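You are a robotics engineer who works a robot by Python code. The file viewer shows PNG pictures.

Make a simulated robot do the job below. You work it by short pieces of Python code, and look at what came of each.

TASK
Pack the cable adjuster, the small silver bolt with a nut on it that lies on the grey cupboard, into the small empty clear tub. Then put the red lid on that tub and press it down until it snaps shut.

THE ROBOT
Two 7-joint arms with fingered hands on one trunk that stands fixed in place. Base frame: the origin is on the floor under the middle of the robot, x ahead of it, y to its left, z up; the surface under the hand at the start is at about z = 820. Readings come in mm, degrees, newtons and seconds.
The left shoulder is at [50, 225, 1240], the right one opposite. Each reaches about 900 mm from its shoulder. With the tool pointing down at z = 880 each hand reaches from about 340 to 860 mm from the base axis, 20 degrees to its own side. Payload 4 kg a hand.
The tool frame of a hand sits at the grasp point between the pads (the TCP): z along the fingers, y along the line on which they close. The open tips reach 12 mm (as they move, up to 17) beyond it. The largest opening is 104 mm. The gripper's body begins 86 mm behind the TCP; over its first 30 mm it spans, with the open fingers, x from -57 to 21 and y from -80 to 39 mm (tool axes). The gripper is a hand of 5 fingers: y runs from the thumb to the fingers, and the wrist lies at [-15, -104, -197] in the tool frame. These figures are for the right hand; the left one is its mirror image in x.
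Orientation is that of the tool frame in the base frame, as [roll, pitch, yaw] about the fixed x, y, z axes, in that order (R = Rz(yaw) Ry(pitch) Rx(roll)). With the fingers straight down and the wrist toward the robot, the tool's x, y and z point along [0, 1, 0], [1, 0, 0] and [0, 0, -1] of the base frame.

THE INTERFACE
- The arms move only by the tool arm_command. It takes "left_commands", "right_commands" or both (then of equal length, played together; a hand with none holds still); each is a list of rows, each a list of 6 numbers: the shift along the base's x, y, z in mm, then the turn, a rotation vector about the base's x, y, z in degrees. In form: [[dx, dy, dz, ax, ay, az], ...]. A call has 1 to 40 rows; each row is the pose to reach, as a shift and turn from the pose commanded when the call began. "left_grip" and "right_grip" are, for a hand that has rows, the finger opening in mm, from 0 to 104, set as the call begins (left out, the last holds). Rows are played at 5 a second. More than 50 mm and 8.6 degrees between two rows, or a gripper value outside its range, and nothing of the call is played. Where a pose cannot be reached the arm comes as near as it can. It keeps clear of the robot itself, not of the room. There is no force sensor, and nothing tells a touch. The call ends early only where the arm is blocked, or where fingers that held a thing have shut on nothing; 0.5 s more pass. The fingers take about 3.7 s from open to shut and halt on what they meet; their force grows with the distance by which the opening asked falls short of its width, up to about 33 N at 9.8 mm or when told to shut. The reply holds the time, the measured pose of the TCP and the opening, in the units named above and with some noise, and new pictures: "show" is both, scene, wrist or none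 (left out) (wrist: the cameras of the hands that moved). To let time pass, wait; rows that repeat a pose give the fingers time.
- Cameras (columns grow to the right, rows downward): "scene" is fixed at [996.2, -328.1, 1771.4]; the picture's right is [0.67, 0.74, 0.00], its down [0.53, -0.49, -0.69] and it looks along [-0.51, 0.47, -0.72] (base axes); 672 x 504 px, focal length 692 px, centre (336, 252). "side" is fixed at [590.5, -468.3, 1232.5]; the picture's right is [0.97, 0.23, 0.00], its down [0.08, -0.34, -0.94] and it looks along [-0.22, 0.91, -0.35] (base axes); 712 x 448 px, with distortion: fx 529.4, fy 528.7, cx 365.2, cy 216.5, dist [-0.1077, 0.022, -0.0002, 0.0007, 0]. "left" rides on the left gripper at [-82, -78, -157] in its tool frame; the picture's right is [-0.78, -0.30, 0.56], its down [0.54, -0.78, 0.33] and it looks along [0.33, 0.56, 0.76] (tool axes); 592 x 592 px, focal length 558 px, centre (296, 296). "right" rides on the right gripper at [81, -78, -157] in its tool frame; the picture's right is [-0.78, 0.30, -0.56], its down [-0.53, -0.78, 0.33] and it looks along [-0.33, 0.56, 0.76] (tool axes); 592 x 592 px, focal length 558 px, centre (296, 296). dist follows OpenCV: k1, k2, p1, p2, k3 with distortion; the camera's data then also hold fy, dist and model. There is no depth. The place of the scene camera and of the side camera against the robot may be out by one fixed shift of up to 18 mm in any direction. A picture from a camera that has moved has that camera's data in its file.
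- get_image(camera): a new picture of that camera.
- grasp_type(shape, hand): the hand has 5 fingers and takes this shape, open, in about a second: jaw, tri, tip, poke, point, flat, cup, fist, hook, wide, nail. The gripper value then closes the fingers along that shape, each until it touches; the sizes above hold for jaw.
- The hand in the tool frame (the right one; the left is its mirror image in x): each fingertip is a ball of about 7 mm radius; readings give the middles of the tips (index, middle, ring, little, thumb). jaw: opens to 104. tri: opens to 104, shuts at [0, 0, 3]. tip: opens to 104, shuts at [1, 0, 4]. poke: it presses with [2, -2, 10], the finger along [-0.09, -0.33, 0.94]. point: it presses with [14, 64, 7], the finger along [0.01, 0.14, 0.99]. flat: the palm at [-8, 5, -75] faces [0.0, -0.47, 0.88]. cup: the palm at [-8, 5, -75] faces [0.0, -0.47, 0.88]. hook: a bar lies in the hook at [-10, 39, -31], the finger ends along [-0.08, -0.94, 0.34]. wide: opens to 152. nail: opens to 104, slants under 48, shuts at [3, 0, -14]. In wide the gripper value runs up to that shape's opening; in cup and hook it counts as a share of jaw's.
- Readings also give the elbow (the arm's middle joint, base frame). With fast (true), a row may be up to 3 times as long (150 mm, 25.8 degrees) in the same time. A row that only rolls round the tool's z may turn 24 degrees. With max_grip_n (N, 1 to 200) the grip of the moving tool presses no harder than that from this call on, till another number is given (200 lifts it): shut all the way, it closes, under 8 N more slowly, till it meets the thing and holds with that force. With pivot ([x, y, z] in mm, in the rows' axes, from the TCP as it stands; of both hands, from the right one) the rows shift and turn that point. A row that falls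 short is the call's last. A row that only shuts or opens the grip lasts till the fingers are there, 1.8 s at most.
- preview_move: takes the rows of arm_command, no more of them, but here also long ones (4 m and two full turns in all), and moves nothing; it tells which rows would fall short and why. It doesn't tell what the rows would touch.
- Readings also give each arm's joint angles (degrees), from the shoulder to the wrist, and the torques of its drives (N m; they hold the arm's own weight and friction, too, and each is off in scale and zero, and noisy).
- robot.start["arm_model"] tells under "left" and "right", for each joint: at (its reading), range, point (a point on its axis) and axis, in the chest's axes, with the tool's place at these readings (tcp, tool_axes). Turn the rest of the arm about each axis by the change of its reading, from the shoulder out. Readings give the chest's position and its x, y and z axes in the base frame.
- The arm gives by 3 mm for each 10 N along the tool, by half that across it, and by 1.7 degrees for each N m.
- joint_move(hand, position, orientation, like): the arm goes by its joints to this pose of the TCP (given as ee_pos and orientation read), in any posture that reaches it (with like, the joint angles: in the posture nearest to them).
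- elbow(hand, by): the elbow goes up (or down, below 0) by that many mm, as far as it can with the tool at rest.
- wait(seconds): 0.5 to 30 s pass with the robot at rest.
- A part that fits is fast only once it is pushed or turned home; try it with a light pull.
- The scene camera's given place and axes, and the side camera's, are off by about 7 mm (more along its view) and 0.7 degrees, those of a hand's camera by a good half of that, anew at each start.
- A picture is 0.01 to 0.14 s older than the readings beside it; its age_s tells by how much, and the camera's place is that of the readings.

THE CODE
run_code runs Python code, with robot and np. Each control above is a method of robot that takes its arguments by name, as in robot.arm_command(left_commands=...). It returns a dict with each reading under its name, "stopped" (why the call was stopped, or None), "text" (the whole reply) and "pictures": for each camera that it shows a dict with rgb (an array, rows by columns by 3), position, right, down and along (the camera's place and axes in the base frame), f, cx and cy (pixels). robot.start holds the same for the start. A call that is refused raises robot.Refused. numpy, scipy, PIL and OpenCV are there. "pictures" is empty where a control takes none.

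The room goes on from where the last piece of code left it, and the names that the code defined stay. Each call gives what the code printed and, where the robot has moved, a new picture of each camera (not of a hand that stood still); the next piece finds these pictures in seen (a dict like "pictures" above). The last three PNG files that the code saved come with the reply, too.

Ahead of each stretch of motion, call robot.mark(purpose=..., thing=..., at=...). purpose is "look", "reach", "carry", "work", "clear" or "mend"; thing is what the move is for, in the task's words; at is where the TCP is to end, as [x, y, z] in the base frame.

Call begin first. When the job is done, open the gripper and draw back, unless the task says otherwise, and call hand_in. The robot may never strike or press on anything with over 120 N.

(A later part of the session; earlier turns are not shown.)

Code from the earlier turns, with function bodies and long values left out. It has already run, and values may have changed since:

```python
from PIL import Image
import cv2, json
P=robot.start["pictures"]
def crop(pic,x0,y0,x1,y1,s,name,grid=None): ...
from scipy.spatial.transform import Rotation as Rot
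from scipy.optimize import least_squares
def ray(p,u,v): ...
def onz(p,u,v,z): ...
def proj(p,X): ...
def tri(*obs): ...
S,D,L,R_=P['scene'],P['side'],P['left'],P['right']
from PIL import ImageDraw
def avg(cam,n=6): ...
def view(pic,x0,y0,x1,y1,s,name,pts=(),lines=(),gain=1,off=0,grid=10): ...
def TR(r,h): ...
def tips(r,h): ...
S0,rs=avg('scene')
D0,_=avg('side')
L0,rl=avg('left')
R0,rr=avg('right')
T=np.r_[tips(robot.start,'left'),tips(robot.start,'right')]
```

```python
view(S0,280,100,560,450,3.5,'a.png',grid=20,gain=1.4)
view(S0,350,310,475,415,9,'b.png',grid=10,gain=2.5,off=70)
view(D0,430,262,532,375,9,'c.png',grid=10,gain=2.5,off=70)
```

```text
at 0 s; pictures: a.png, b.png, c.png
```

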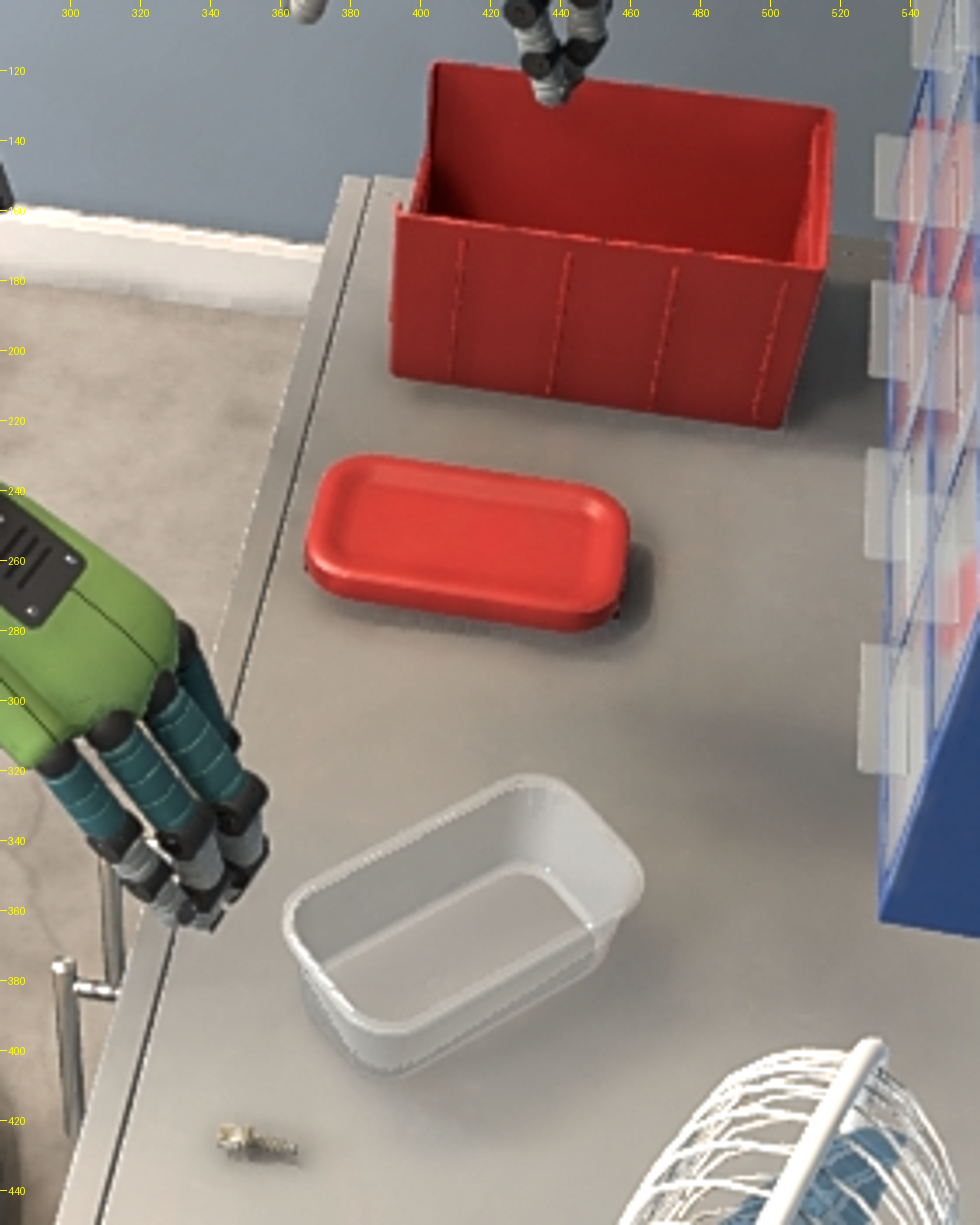

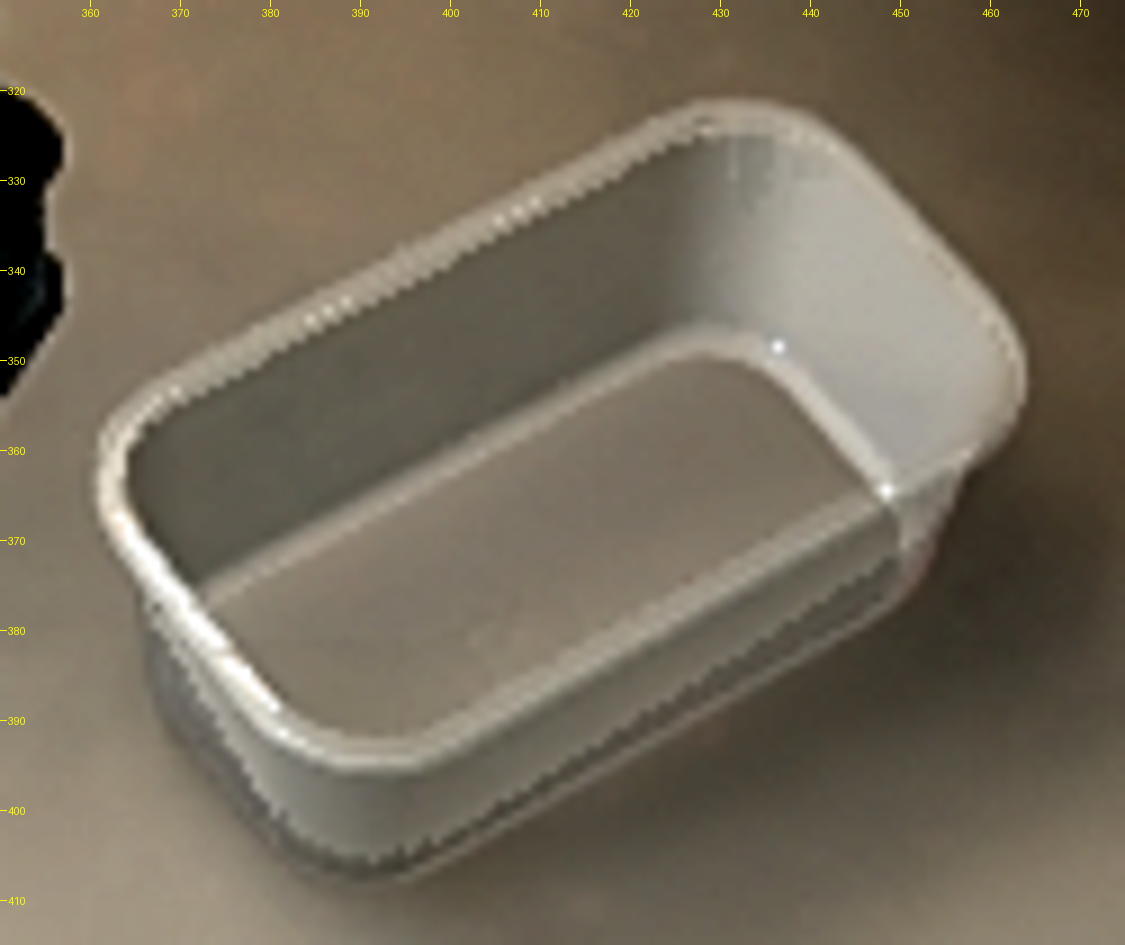

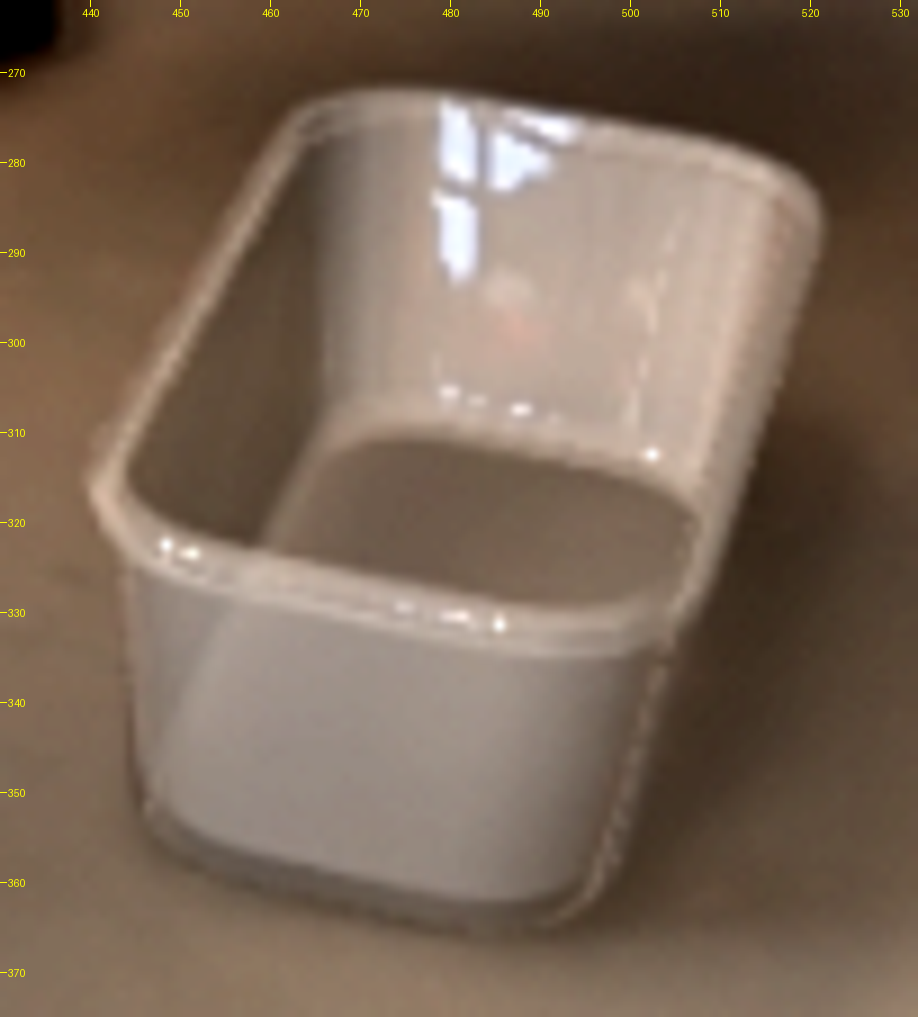

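```python
for p,n in((S0,'scene'),(D0,'side'),(L0,'left'),(R0,'right')):p['cam']=n
def corr(p,c):
    A=np.c_[p['right'],p['down'],p['along']];U,_,Vt=np.linalg.svd(A);A=U@Vt
    q=dict(p);q['position']=np.array(p['position'])+A@c[:3]
    B=A@Rot.from_rotvec(np.radians(c[3:6])).as_matrix()
    q['right'],q['down'],q['along']=B.T
    return q
PIC=dict(S0=S0,D0=D0,L0=L0,R0=R0)
nomR=np.array([[6,59,3],[-11,59,4],[-28,60,0],[-43,57,-19],[0,-60,2.]]);nomL=nomR*[-1,1,1]
def w(r,h,X): t,R=TR(r,h);return np.array(X)@R.T+t
TL=(w(robot.start,'left',nomL)+T[:5])/2;TRr=(w(robot.start,'right',nomR)+T[5:])/2
KN=[('S0',TRr[4],263,308.3,1.2),('S0',TL[4],367.8,102.3,1),('S0',TL[0],437.5,125.8,1),('S0',TRr[3],329,359,2),
('D0',TL[4],334.3,65,1),('D0',TRr[4],414.3,174.5,1),('D0',TRr[2],557.5,176,1.2),('D0',TRr[3],566,158.5,1.2),('D0',TL[0],412,64.8,1),
('R0',TRr[0],316.5,260,3),('R0',TRr[1],347,283,3),('R0',TRr[2],382.5,299,3),('R0',TRr[4],222,572,4),
('L0',TL[0],288.5,257.5,3),('L0',TL[1],257,280.5,3),('L0',TL[2],220,296,3),('L0',TL[4],388,579,5)]
OB={'door':[('S0',378.3,150.3),('D0',274.8,217.5)],'gapend':[('S0',386.3,150.5),('D0',282.8,215.3)],
'b1':[('S0',392,207),('D0',325.5,241)],'b2':[('S0',502.5,222.3),('D0',424.5,225)],'b3':[('S0',403.3,117.5),('D0',301.8,165.3)],
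'b4':[('S0',518.3,131),('D0',397.5,155.5)],'b5':[('S0',515.3,176.5),('D0',429,171),('L0',118.5,516)],'b6':[('S0',393.3,161),('D0',323,182.5)],
'flap':[('S0',367.3,263),('D0',344.5,278.5),('L0',578,538.5)],'handle':[('S0',298.3,375.5),('D0',356.3,397)],
'tip':[('S0',364.6,428),('D0',493.5,387.3),('R0',45,361)],'head':[('S0',343,424.8),('D0',468,394.5),('R0',32.5,405)]}
ONT=['gapend','b1','b2','flap']
def darkline(p,a,b,n=12,wd=5):
    from scipy.ndimage import map_coordinates as mc
    g=p['rgb'].astype(float).mean(2);a=np.array(a,float);b=np.array(b,float);d=(b-a)/np.linalg.norm(b-a);nn=np.array([-d[1],d[0]]);out=[]
    for t in np.linspace(0,1,n):
        c=a+t*(b-a);s=np.arange(-wd,wd+.01,.25);v=0
        for k in range(-3,4):
            q=c+k*d+s[:,None]*nn;v=v+mc(g,[q[:,1]-.5,q[:,0]-.5],order=1,mode='nearest')
        ww=np.clip((np.median(v)+v.min())/2-v,0,None);out.append(c+nn*(ww@s)/ww.sum())
    return np.array(out)
GAP=[('S0',darkline(S0,(384,160),(349,295),5)),('S0',darkline(S0,(326,380),(296,498),5)),('D0',darkline(D0,(290,224),(460,440),10)),('R0',darkline(R0,(5,465),(235,499),8,8)),('L0',darkline(L0,(563,587),(587,568),2,6))]
def rrect_sd(xy,cx,cy,ang,Lh,Wh,r):
    c,s=np.cos(np.radians(ang)),np.sin(np.radians(ang));d=xy-[cx,cy]
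    q=np.abs(np.c_[d@[c,s],d@[-s,c]])-[Lh-r,Wh-r]
    return np.linalg.norm(np.maximum(q,0),axis=1)+np.minimum(q.max(1),0)-r
def rrect(cx,cy,ang,Lh,Wh,r,z,n=8):
    pts=[]
    for k,(sx,sy) in enumerate([(1,1),(-1,1),(-1,-1),(1,-1)]):
        for a in np.radians(np.linspace(90*k,90*k+90,n)):pts.append([sx*(Lh-r)+r*np.cos(a),sy*(Wh-r)+r*np.sin(a)])
    pts=np.array(pts+pts[:1]);c,s=np.cos(np.radians(ang)),np.sin(np.radians(ang))
    return np.c_[pts@[c,-s]+cx,pts@[s,c]+cy,np.full(len(pts),z)]
def rays(p,uv):
    uv=np.array(uv,float)
    if p.get('dist') is not None:
        K=np.array([[p['f'],0,p['cx']],[0,p['fy'],p['cy']],[0,0,1.]]);xy=cv2.undistortPoints(uv[:,None],K,np.array(p['dist']))[:,0]
    else: xy=(uv-[p['cx'],p['cy']])/p['f']
    return p['along']+xy[:,:1]*p['right']+xy[:,1:]*p['down']
def onzs(p,uv,z):
    d=rays(p,uv);o=p['position'];return o+d*((z-o[2])/d[:,2])[:,None]
# rim middle line
RIM=[('S0',np.array([(175,395),(330,310),(520,208),(650,138),(740,116),(830,145),(910,228),(990,315),(1015,380),(965,452),(800,545),(650,630),(480,725),(380,755),(290,735),(200,632),(125,535),(115,460)])/9+[350,310]),
('D0',np.array([(125,440),(200,305),(280,155),(330,110),(400,100),(650,140),(750,170),(805,230),(705,550),(660,615),(570,628),(460,615),(300,578),(185,552),(115,505)])/9+[430,262])]
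def BA(verbose=True):
    names=list(OB);cams=['scene','side','left','right']
    x0=np.r_[np.zeros(24),820,520,130,128,603,193,83,65,37,18,868,np.concatenate([tri(*[(PIC[a],u,v) for a,u,v in OB[n]])[0] for n in names])]
    def f(x,rep=False):
        C={c:x[6*i:6*i+6] for i,c in enumerate(cams)};Q={k:corr(p,C[p['cam']]) for k,p in PIC.items()}
        zt=x[24];gy,ga=x[26],x[27];tub=x[28:35];X=dict(zip(names,x[35:].reshape(-1,3)));r={}
        r['prior']=np.r_[C['scene']/[10,10,12,.6,.6,.6],C['side']/[10,10,12,.6,.6,.6],C['left']/[3,3,4,.4,.4,.4],C['right']/[3,3,4,.4,.4,.4],(zt-820)/10,x[25]-520]
        r['kn']=np.concatenate([(proj(Q[a],Xk)[0]-[u,v])/s for a,Xk,u,v,s in KN])
        for n in names:r[n]=np.concatenate([(proj(Q[a],X[n])[0]-[u,v])/(.7 if a[0] in 'SD' else 1.2) for a,u,v in OB[n]])
        r['ont']=np.array([X[n][2]-zt for n in ONT])/1.
        for i,(a,uv) in enumerate(GAP):r['gap%d'%i]=(onzs(Q[a],uv,zt-1)[:,:2]-[x[25],gy])@[-np.sin(np.radians(ga)),np.cos(np.radians(ga))]/1.5
        for i,(a,uv) in enumerate(RIM):r['rim'+a]=rrect_sd(onzs(Q[a],uv,tub[6])[:,:2],*tub[:6])/(1.2 if a[0] in 'SD' else .7)
        if rep:return C,Q,zt,tub,X,r
        return np.concatenate(list(r.values()))
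    s=least_squares(f,x0,loss='soft_l1',f_scale=2);C,Q,zt,tub,X,r=f(s.x,True)
    sd=np.sqrt(np.diag(np.linalg.pinv(s.jac.T@s.jac)))
    if verbose:
        for c in C:print(c,C[c].round(2))
        print('zt',zt,sd[24],'gap',s.x[25:28],'\ntub',tub.round(1),sd[28:35].round(1))
        for n in X:print(n,X[n].round(1),r[n].round(1))
        for k in r:
            if k not in X:print(k,r[k].round(1))
    return C,Q,zt,tub,X
np.set_printoptions(suppress=True,linewidth=160,precision=2)
C,Q,zt,tub,X=BA()
```

```text
scene [ 1.01 -0.71 -4.11  0.94 -0.06 -0.49]
side [ 3.97 -5.17  8.91  0.21 -0.27 -0.17]
left [-12.28   5.43   6.4    0.33   0.86   0.14]
right [ 0.84  2.2  -2.37 -0.05 -0.03  0.25]
zt 822.0103639412356 2.383567144449437 gap [520.    80.76 126.22] 
tub [597.5 201.1  80.9  78.7  42.3  23.1 879.7] [1.1 1.7 0.4 0.6 0.4 1.5 1.8]
door [119.3 598.1 816.6] [ 0.3  0.4 -0.4 -0.3]
gapend [136.6 605.6 821.8] [ 0.   0.5 -0.2 -0.8]
b1 [280.4 479.1 822.1] [ 0.1  0.  -0.1  0.1]
b2 [462.1 613.7 822.3] [ 0.3 -0.2 -0.2  0.8]
b3 [193.5 589.6 946.9] [ 0.4  0.5 -0.6 -0.4]
b4 [378.3 735.3 944.2] [-0.2 -0.3  0.4  0.3]
b5 [393.9 729.7 909.3] [  5.7 -39.1 -36.3   0.2  11.2  -0.7]
b6 [282.  469.5 947.8] [-0.1 -0.1  0.1  0.1]
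flap [365.3 324.1 823.4] [-1.4  2.5  0.7  0.6 -1.3  0.8]
handle [447.1  86.4 776.4] [ 0.1  0.2 -0.1 -0.1]
tip [618.4  78.2 829.3] [-0.   0.6 -0.7 -0.2  0.2 -0.4]
head [590.6  57.9 829.1] [-0.6 -0.7  0.7  0.4 -0.2 -0.1]
prior [ 0.1 -0.1 -0.3  1.6 -0.1 -0.8  0.4 -0.5  0.7  0.3 -0.4 -0.3 -4.1  1.8  1.6  0.8  2.2  0.4  0.3  0.7 -0.6 -0.1 -0.1  0.6  0.2 -0. ]
kn [ 0.8 -0.3 -0.2  0.8  0.4  0.6  0.8 -0.2 -0.1  0.3 -1.5 -1.   0.4  0.3 -0.1  0.2  0.7  1.  -0.3  0.1 -0.1 -0.1  0.3  0.5  0.3  0.2 -0.8 -0.2 -0.7 -0.4 -1.1
  0.3  1.6  0.6]
ont [-0.2  0.1  0.3  1.3]
gap0 [-0.5 -0.5 -0.3 -0.4 -0.3]
gap1 [-0.1 -0.1 -0.   0.   0. ]
gap2 [0.7 0.6 0.3 0.3 0.2 0.2 0.2 0.2 0.1 0.1]
gap3 [ 0.1 -0.  -0.  -0.1 -0.1 -0.1 -0.1 -0.1]
gap4 [-0.2  0. ]
rimS0 [-0.3  0.   0.1  0.2 -0.2  0.3  0.1 -0.2  0.5  0.5  0.3  0.1 -0.2 -0.7  0.6  0.4  0.2 -0. ]
rimD0 [-0.3 -0.3  0.1  0.4  0.6 -0.2 -1.4 -0.2 -0.1  0.5 -0.3  0.2 -0.7 -0.4  0.1]
at 0 s; pictures: none, as the robot has not moved
```

```python
OB['b5']=OB['b5'][:2]
C,Q,zt,tub,X=BA()
print(proj(Q['L0'],[X['b4'],X['b5'],X['b2']]))
view(L0,100,470,260,592,6,'a.png',proj(Q['L0'],[X['b4'],X['b5'],X['b2']]),gain=2)
view(D0,325,225,445,290,9,'b.png',gain=1.6)
view(S0,358,220,472,290,9,'c.png',gain=1.6)
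print('cab near bottom',tri((Q['S0'],531,362),(Q['D0'],685,141)))
print('cab far bottom',tri((Q['L0'],192,192),(Q['D0'],480,94)))
print('fan rim', tri((Q['S0'],530,398),(Q['R0'],330,90)))
print('fan base',onz(Q['R0'],226,240,830),onz(Q['R0'],320,348,830),onz(Q['D0'],668,430,830))
```

```text
scene [ 5.13 -7.89 -4.96  0.49 -0.28 -0.34]
side [ 0.84 -7.29  5.48 -0.06 -0.04 -0.07]
left [-7.79  2.59  1.59 -0.33 -0.38  0.03]
right [ 0.75  1.71 -2.44 -0.2  -0.    0.15]
zt 819.2993019429683 2.244575992902285 gap [520.    79.8  126.18] 
tub [598.  200.3  80.6  78.5  42.3  23.1 877.6] [1.1 1.6 0.4 0.6 0.4 1.5 1.7]
door [123.5 591.7 815.6] [ 0.2  0.2 -0.2 -0.2]
gapend [139.5 601.1 819.3] [ 0.2  0.3 -0.3 -0.3]
b1 [282.  476.2 819.5] [ 0.2 -0.2 -0.1  0.6]
b2 [464.2 609.9 819.7] [ 0.5 -0.1 -0.4  1. ]
b3 [196.7 584.9 945.3] [ 0.3  0.4 -0.4 -0.3]
b4 [381.6 729.5 942.3] [-0.2 -0.3  0.3  0.2]
b5 [469.8 606.2 944.2] [ 0.1  0.1 -0.1 -0.1]
b6 [284.  466.5 946.2] [-0.2 -0.3  0.3  0.2]
flap [363.4 327.3 819.5] [-0.   0.2 -0.1  0.1 -0.1  0. ]
handle [446.7  84.8 774.1] [-0.1 -0.2  0.1  0.1]
tip [618.7  77.5 826.6] [ 0.1  0.7 -0.8 -0.2  0.3 -0.4]
head [590.7  57.1 826.5] [-0.5 -0.7  0.7  0.4 -0.2 -0.1]
prior [ 0.5 -0.8 -0.4  0.8 -0.5 -0.6  0.1 -0.7  0.5 -0.1 -0.1 -0.1 -2.6  0.9  0.4 -0.8 -0.9  0.1  0.2  0.6 -0.6 -0.5 -0.   0.4 -0.1  0. ]
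kn [ 0.5  0.1 -0.5 -0.2  0.1 -0.3  0.5  0.2 -0.3 -0.3 -0.4 -0.8  0.3  0.3 -0.2  0.5  0.3  0.3 -0.3 -0.  -0.1 -0.2  0.3  0.4  0.3  0.1 -0.5  0.3 -0.1 -0.1 -0.1
  0.4  0.  -0.4]
ont [-0.   0.2  0.4  0.2]
gap0 [-0.2 -0.3 -0.1 -0.3 -0.1]
gap1 [ 0.  -0.   0.   0.1  0. ]
gap2 [0.4 0.3 0.1 0.1 0.1 0.1 0.2 0.2 0.1 0.2]
gap3 [ 0.1 -0.  -0.  -0.1 -0.2 -0.1 -0.2 -0.2]
gap4 [-0.1 -0.2]
rimS0 [-0.3  0.   0.1  0.3 -0.3  0.2  0.1 -0.   0.6  0.2  0.1  0.  -0.3 -0.9  0.4  0.4  0.3  0.1]
rimD0 [-0.2 -0.3  0.   0.3  0.4 -0.2 -1.2  0.1  0.2  0.7 -0.3  0.2 -0.7 -0.3  0.2]
[[115.77 518.78]
 [212.11 416.28]
 [284.5  440.07]]
cab near bottom (array([ 801.3,  155.3, 1121.9]), [0.5, 0.5])
cab far bottom (array([ 567.9,  468.2, 1124.5]), [1.2, 1.2])
fan rim (array([ 812.5,  119.8, 1062.6]), [29.7, 29.7])
fan base [825.7   67.23 830.  ] [831.87 -79.42 830.  ] [808.91  35.6  830.  ]
at 0 s; pictures: a.png, b.png, c.png
```

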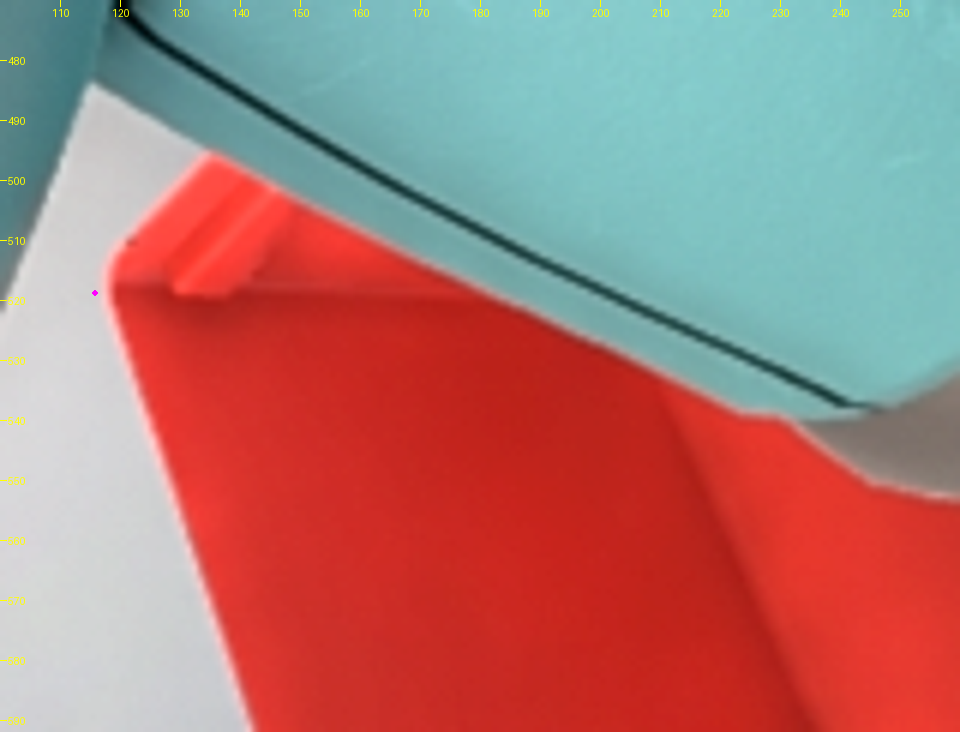

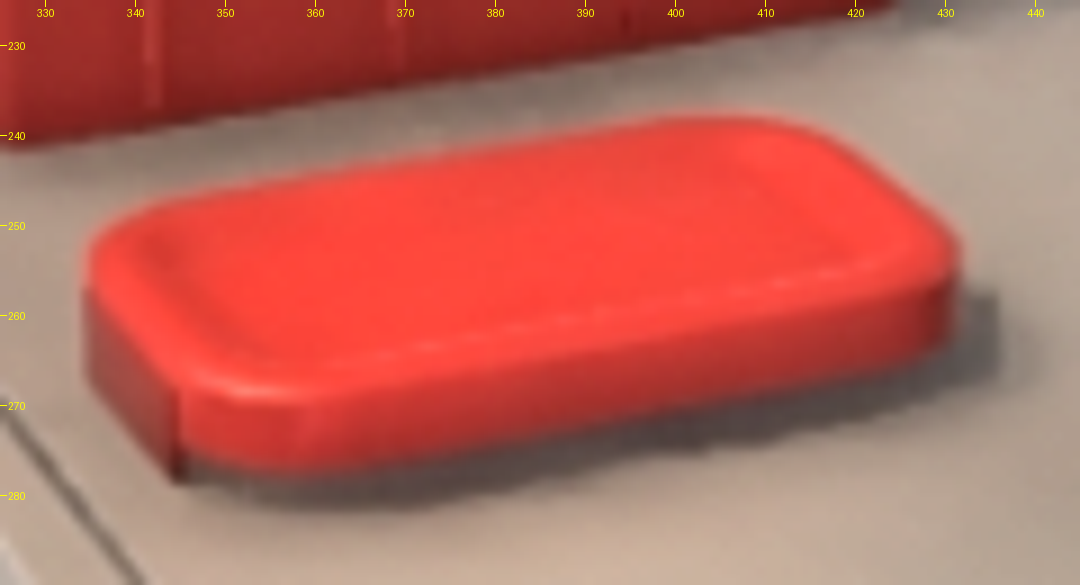

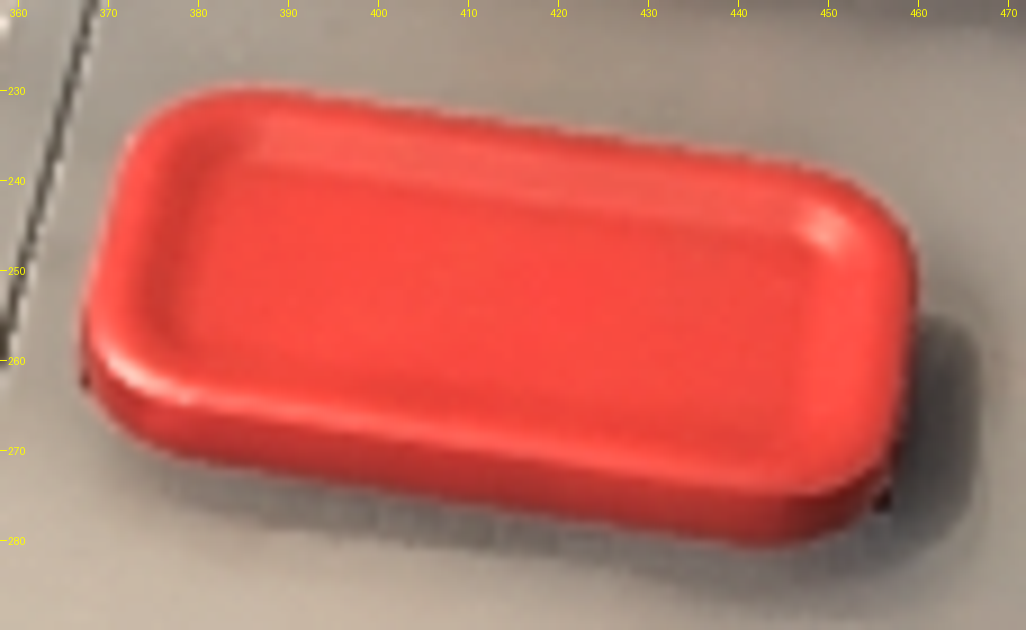

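```python
OB['b4'].append(('L0',117.5,517.5))
OB['cabf']=[('L0',192,192),('D0',480,94)];OB['cabn']=[('S0',531,362),('D0',685,141)]
C,Q,zt,tub,X=BA(False);print(C,zt,tub,X['tip'],X['head'])
from scipy.ndimage import map_coordinates as mc
from scipy.spatial import ConvexHull
def redcont(p,seed,step=3):
    a=p['rgb'].astype(float);red=a[...,0]-(a[...,1]+a[...,2])/2
    m=((red/(a.sum(2)+20))>0.2).astype(np.uint8)
    n,lab=cv2.connectedComponents(m);m=(lab==lab[seed[1],seed[0]]).astype(np.uint8)
    c=max(cv2.findContours(m,cv2.RETR_EXTERNAL,cv2.CHAIN_APPROX_NONE)[0],key=len)[:,0].astype(float)
    out=[];g=a[...,1]+a[...,2]
    for i in range(0,len(c),step):
        t=c[(i+4)%len(c)]-c[i-4];t/=np.linalg.norm(t)+1e-9;nn=np.array([-t[1],t[0]]);s=np.arange(-3,4.01,.25)
        q=c[i]+s[:,None]*nn
        if q.min()<1 or q[:,0].max()>a.shape[1]-2 or q[:,1].max()>a.shape[0]-2:continue
        v=mc(red,[q[:,1],q[:,0]],order=1);hi,lo=v[:4].mean(),v[-4:].mean()
        if hi-lo<15:continue
        out.append(c[i]+.5+nn*(s[0]+.25*(np.clip((v-lo)/(hi-lo),0,1).sum()-.5)))
    return np.array(out)
def hull_sd(uv,pts):
    h=ConvexHull(pts);return (uv@h.equations[:,:2].T+h.equations[:,2]).max(1)
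def lidpts(cx,cy,ang,Lh,Wh,r,z0,z1,flap=True):
    P=[rrect(cx,cy,ang,Lh,Wh,r,z0),rrect(cx,cy,ang,Lh,Wh,r,z1-3),rrect(cx,cy,ang,Lh-1,Wh-1,r-1,z1-1),rrect(cx,cy,ang,Lh-3,Wh-3,r-3,z1)]
    if flap:P.append(rrect(cx,cy,ang,Lh+1,25,.1,z0-4,2))
    return np.concatenate(P)
LC={'S0':redcont(S0,(414,252)),'D0':redcont(D0,(383,255)),'L0':redcont(L0,(480,470),5)}
s=least_squares(lambda x:np.concatenate([hull_sd(uv,proj(Q[a],lidpts(*x))) for a,uv in LC.items()]),[420,390,38,82,46,26,824,840],loss='soft_l1')
lid=s.x;print(lid,np.abs(s.fun).mean())
ls=lambda p:[proj(p,rrect(*lid[:6],z)) for z in lid[6:8]]
view(D0,325,225,445,290,9,'b.png',LC['D0'],ls(Q['D0']),gain=1.6)
view(L0,372,360,592,592,4,'a.png',LC['L0'],ls(Q['L0']),gain=1.6,grid=20)
print(onz(Q['S0'],456.3,276.7,zt),X['flap'],onz(Q['L0'],372+620/4,360+880/4,zt))
r=robot.preview_move(right_commands=[[16,63,-200,0,0,105.5],[16,63,-300,0,0,105.5]]);print(r['text'])
r=robot.preview_move(right_commands=[[16,63,-200,0,0,-74.5],[16,63,-300,0,0,-74.5]]);print(r['text'])
```

```text
{'scene': array([ 4.73, -9.45, -5.44,  0.4 , -0.26, -0.35]), 'side': array([ 0.06, -7.38,  4.55, -0.08,  0.03, -0.06]), 'left': array([-7.5 ,  2.5 ,  2.43, -0.41, -0.44,  0.06]), 'right': array([ 0.73,  1.66, -2.45, -0.22,  0.  ,  0.16])} 818.8545149633125 [598.29 200.31  80.58  78.6   42.37  23.12 877.26] [618.91  77.5  826.07] [590.81  57.09 825.94]
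[417.12 398.01  36.14  84.14  48.74  28.01 827.77 845.22] 0.22043497970683176
[500.19 427.56 818.85] [363.36 327.87 818.86] [332.6  371.21 818.85]
right hand would fall short: row 2 (row 2: joint 4 at its end (1 is at the shoulder); short by 40.0 mm and 0.0 degrees; no clear posture reaches the last pose from here; it does with the tool turned by [18.0, -24.0, 0.0] degrees about the base axes)
right fingertips at the last pose, as now bent (base frame): [[560.0, 107.0, 813.0], [573.0, 117.0, 812.0], [587.0, 127.0, 816.0], [600.0, 135.0, 835.0], [634.0, 16.0, 814.0]]
every row is in reach
right fingertips at the last pose, as now bent (base frame): [[638.0, 20.0, 813.0], [625.0, 9.0, 812.0], [611.0, -1.0, 816.0], [598.0, -8.0, 835.0], [564.0, 111.0, 814.0]]
at 0 s; pictures: scene, side, b.png, a.png
```

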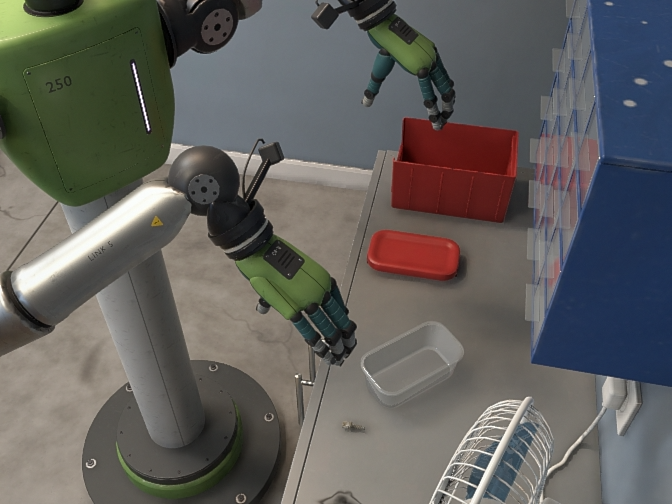

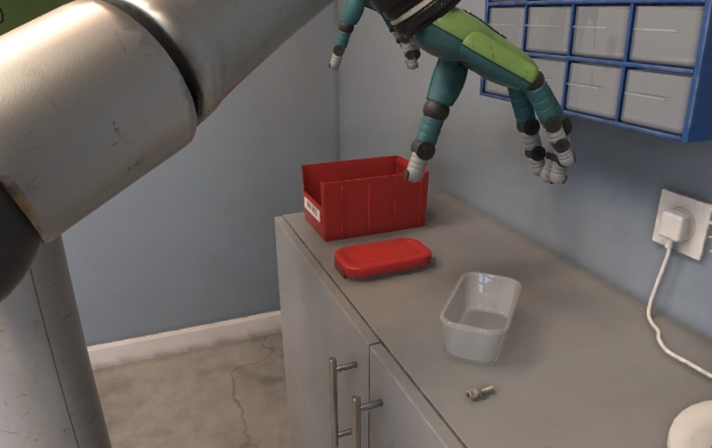

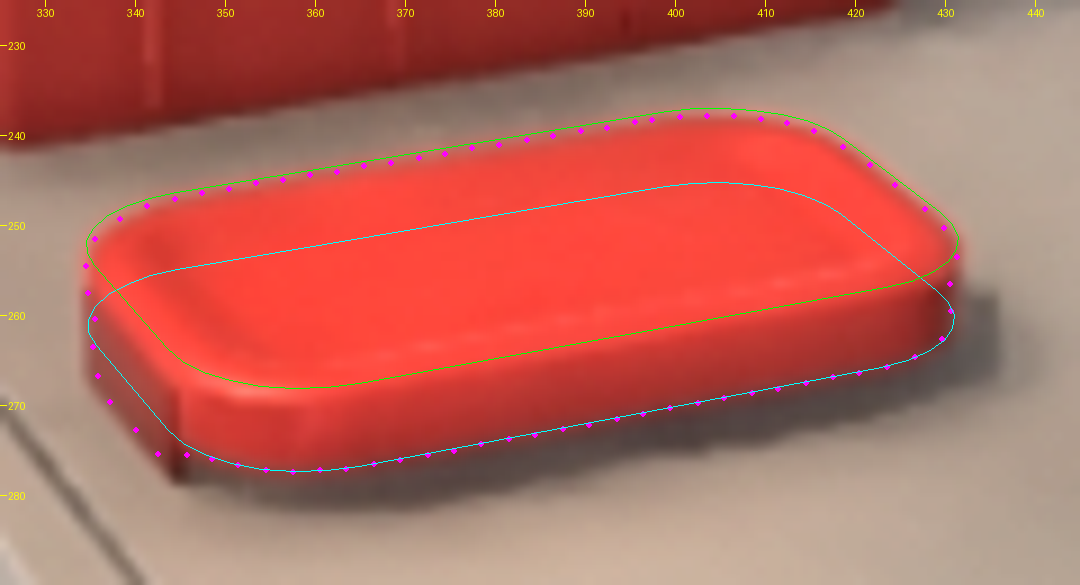

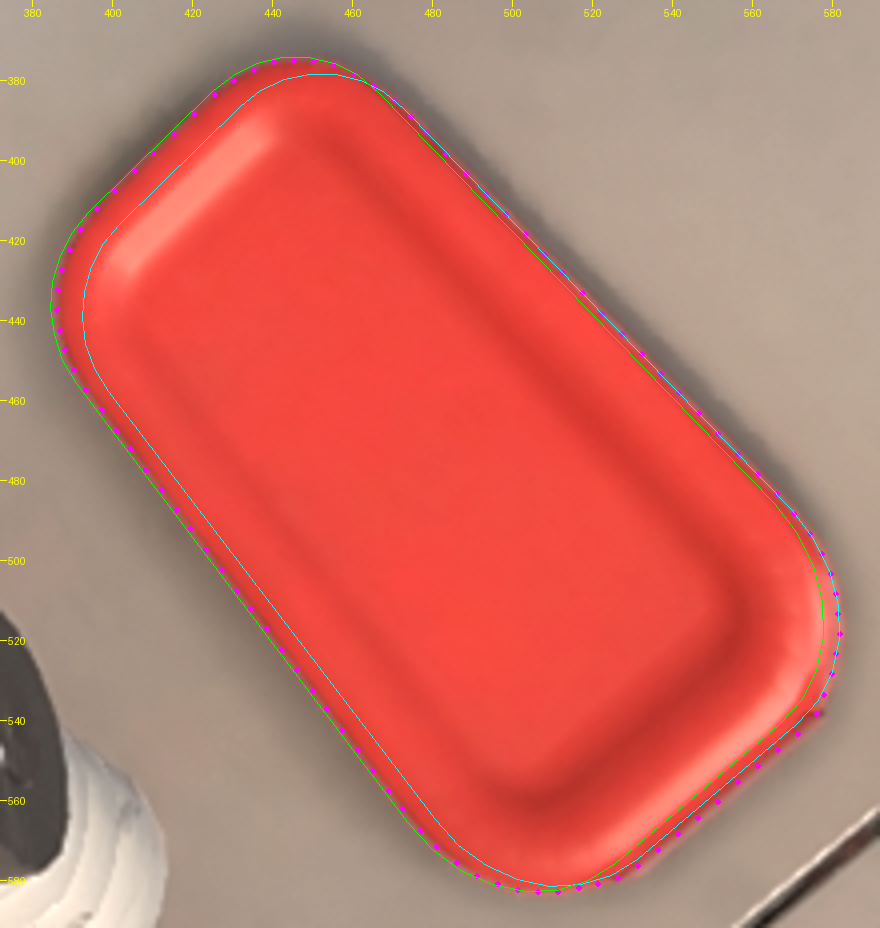

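```python
from scipy.spatial.transform import Slerp
from scipy.interpolate import BSpline
def down(ya): return Rot.from_euler('xyz',[180,0,ya+90],degrees=True)
CMD={h:(np.array(robot.start[h+'_ee_pos']),Rot.from_euler('xyz',robot.start[h+'_orientation'],degrees=True)) for h in('left','right')}
def path(h,pos,R=None,via=(),n=None,vmax=35,wmax=7.5,rspan=(0,1)):
    p0,R0_=CMD[h];R=R0_ if R is None else R
    cp=np.array([p0,*via,pos],float);k=min(3,len(cp)-1)
    kn=np.r_[np.zeros(k),np.linspace(0,1,len(cp)-k+1),np.ones(k)];c=BSpline(kn,cp,k)(np.linspace(0,1,400))
    sl=np.r_[0,np.cumsum(np.linalg.norm(np.diff(c,axis=0),axis=1))]+np.linspace(0,1e-6,400);rv=(R*R0_.inv()).as_rotvec(degrees=True)
    for m in ([n] if n else range(1,41)):
        t=np.arange(0,m+1)/m;s=.35*t+.65*(1-np.cos(np.pi*t))/2
        pp=np.c_[[np.interp(s*sl[-1],sl,c[:,i]) for i in range(3)]].T-p0
        u=np.clip((t-rspan[0])/(rspan[1]-rspan[0]),0,1);u=.35*u+.65*(1-np.cos(np.pi*u))/2
        rows=np.c_[pp,u[:,None]*rv];d=np.diff(rows,axis=0)
        if np.linalg.norm(d[:,:3],axis=1).max()<=vmax and np.linalg.norm(d[:,3:],axis=1).max()<=wmax:break
    return rows[1:].round(3).tolist()
LOG=[]
def run(left=None,right=None,**kw):
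    a={}
    if left:a['left_commands']=left
    if right:a['right_commands']=right
    r=robot.arm_command(**a,**kw)
    for h,rows in(('left',left),('right',right)):
        if rows:CMD[h]=(CMD[h][0]+rows[-1][:3],Rot.from_rotvec(rows[-1][3:],degrees=True)*CMD[h][1])
    LOG.append(r);print(r['text']);print('stopped',r['stopped'],{h:CMD[h][0] for h in CMD});return r
rows=path('right',[597,61,870],down(-54),via=[[597,61,1000]],rspan=(0,.95))
print(len(rows),robot.preview_move(right_commands=rows)['text'])
pv=robot.preview_move(right_commands=rows)['text']
if 'every row' in pv:
    robot.mark(purpose='reach',thing='cable adjuster',at=[597,61,815])
    r=robot.grasp_type(shape='nail',hand='right');print(r['right_fingertips'])
    r1=run(right=rows,right_grip=26)
```

```text
15 every row is in reach
right fingertips at the last pose, as now bent (base frame): [[636.0, 18.0, 868.0], [623.0, 7.0, 867.0], [609.0, -3.0, 871.0], [596.0, -10.0, 890.0], [562.0, 109.0, 869.0]]
[[1.0, 57.6, 3.5], [-8.9, -2.7, -43.0], [-25.4, -8.8, -49.9], [-36.0, -9.3, -55.3], [-0.3, -59.5, 1.7]]
t: 4.3
left_ee_pos: [409.8, 341.2, 1180.0]
left_orientation: [179.9, 0.1, 110.7]
left_gripper_width: 103.9
left_shape: jaw
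left_fingertips: [[-5.0, 57.7, 3.5], [10.9, 59.0, 3.9], [28.0, 60.1, 0.2], [42.7, 56.3, -19.0], [0.1, -59.5, 1.8]]
left_joint angles: [-5.4, 108.0, 27.1, 133.5, 82.5, -79.9, 72.4]
left_joint torques: [6.95, 10.12, 4.88, -2.63, -0.69, 0.22, 0.0]
left_elbow: [76.6, 552.8, 1355.9]
right_ee_pos: [596.3, 60.5, 869.6]
right_orientation: [179.9, 0.1, 36.1]
right_gripper_width: 25.7
right_shape: nail
right_fingertips: [[0.9, 20.5, -14.5], [-9.6, -3.6, -47.1], [-25.7, -7.0, -54.9], [-36.2, -8.6, -62.6], [2.0, -20.5, -14.7]]
right_joint angles: [67.8, -8.6, -86.2, 55.9, 35.3, -101.6, 117.5]
right_joint torques: [24.39, -3.15, 1.13, 0.64, -1.17, -0.08, 0.27]
right_elbow: [371.6, -153.0, 1110.3]
right joints allow a turn about the tool's z of: [20.0, -180.0]
chest position: [0.4, 0.1, 1240.7]
chest axes: [[1.0, 0.0, 0.0], [0.0, 1.0, 0.0], [0.0, 0.0, 1.0]]
stopped None {'left': array([ 409.7,  341.3, 1180. ]), 'right': array([597.,  61., 870.])}
at 4 s; pictures: scene, right, side
```

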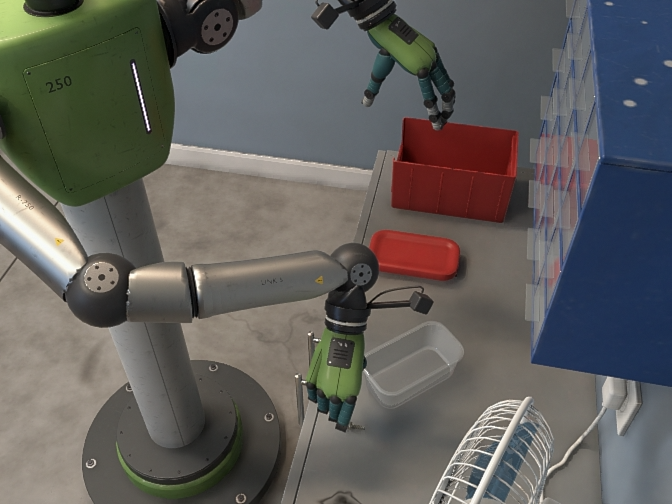

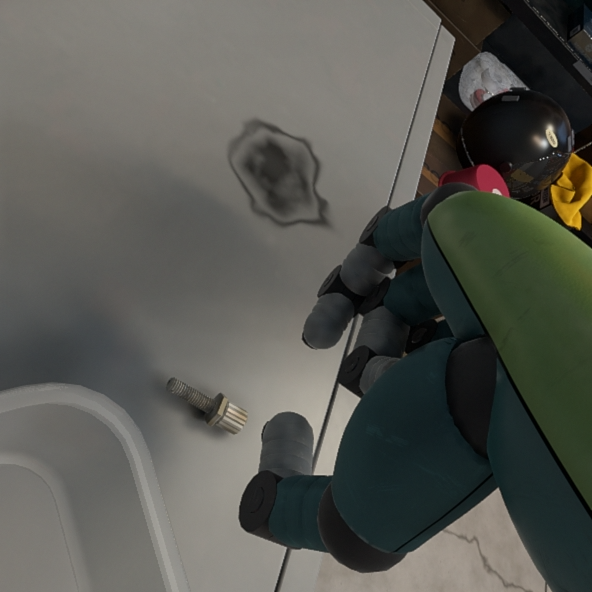

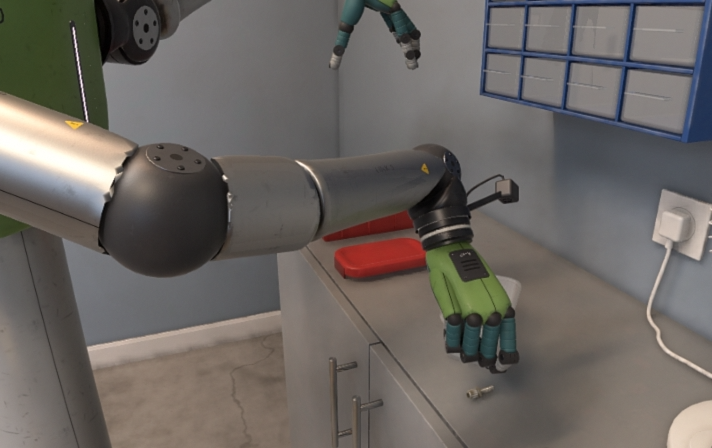

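```python
def snap(name,cam):
    p,_=avg(cam,4);p['cam']=cam;PIC[name]=p;return p
R1=snap('R1','right');D1=snap('D1','side');S1=snap('S1','scene')
q=corr(R1,C['right'])
view(R1,150,290,370,470,5,'a.png',proj(q,np.r_[tips(r1,'right'),[X['tip'],X['head']]]),gain=1.6)
view(R1,0,370,230,592,4.5,'b.png',lines=[proj(q,rrect(*tub))],gain=3,off=60)
view(D1,430,300,540,415,8,'c.png',proj(corr(D1,C['side']),tips(r1,'right')),gain=1.6)
```

```text
at 4 s; pictures: a.png, b.png, c.png
```

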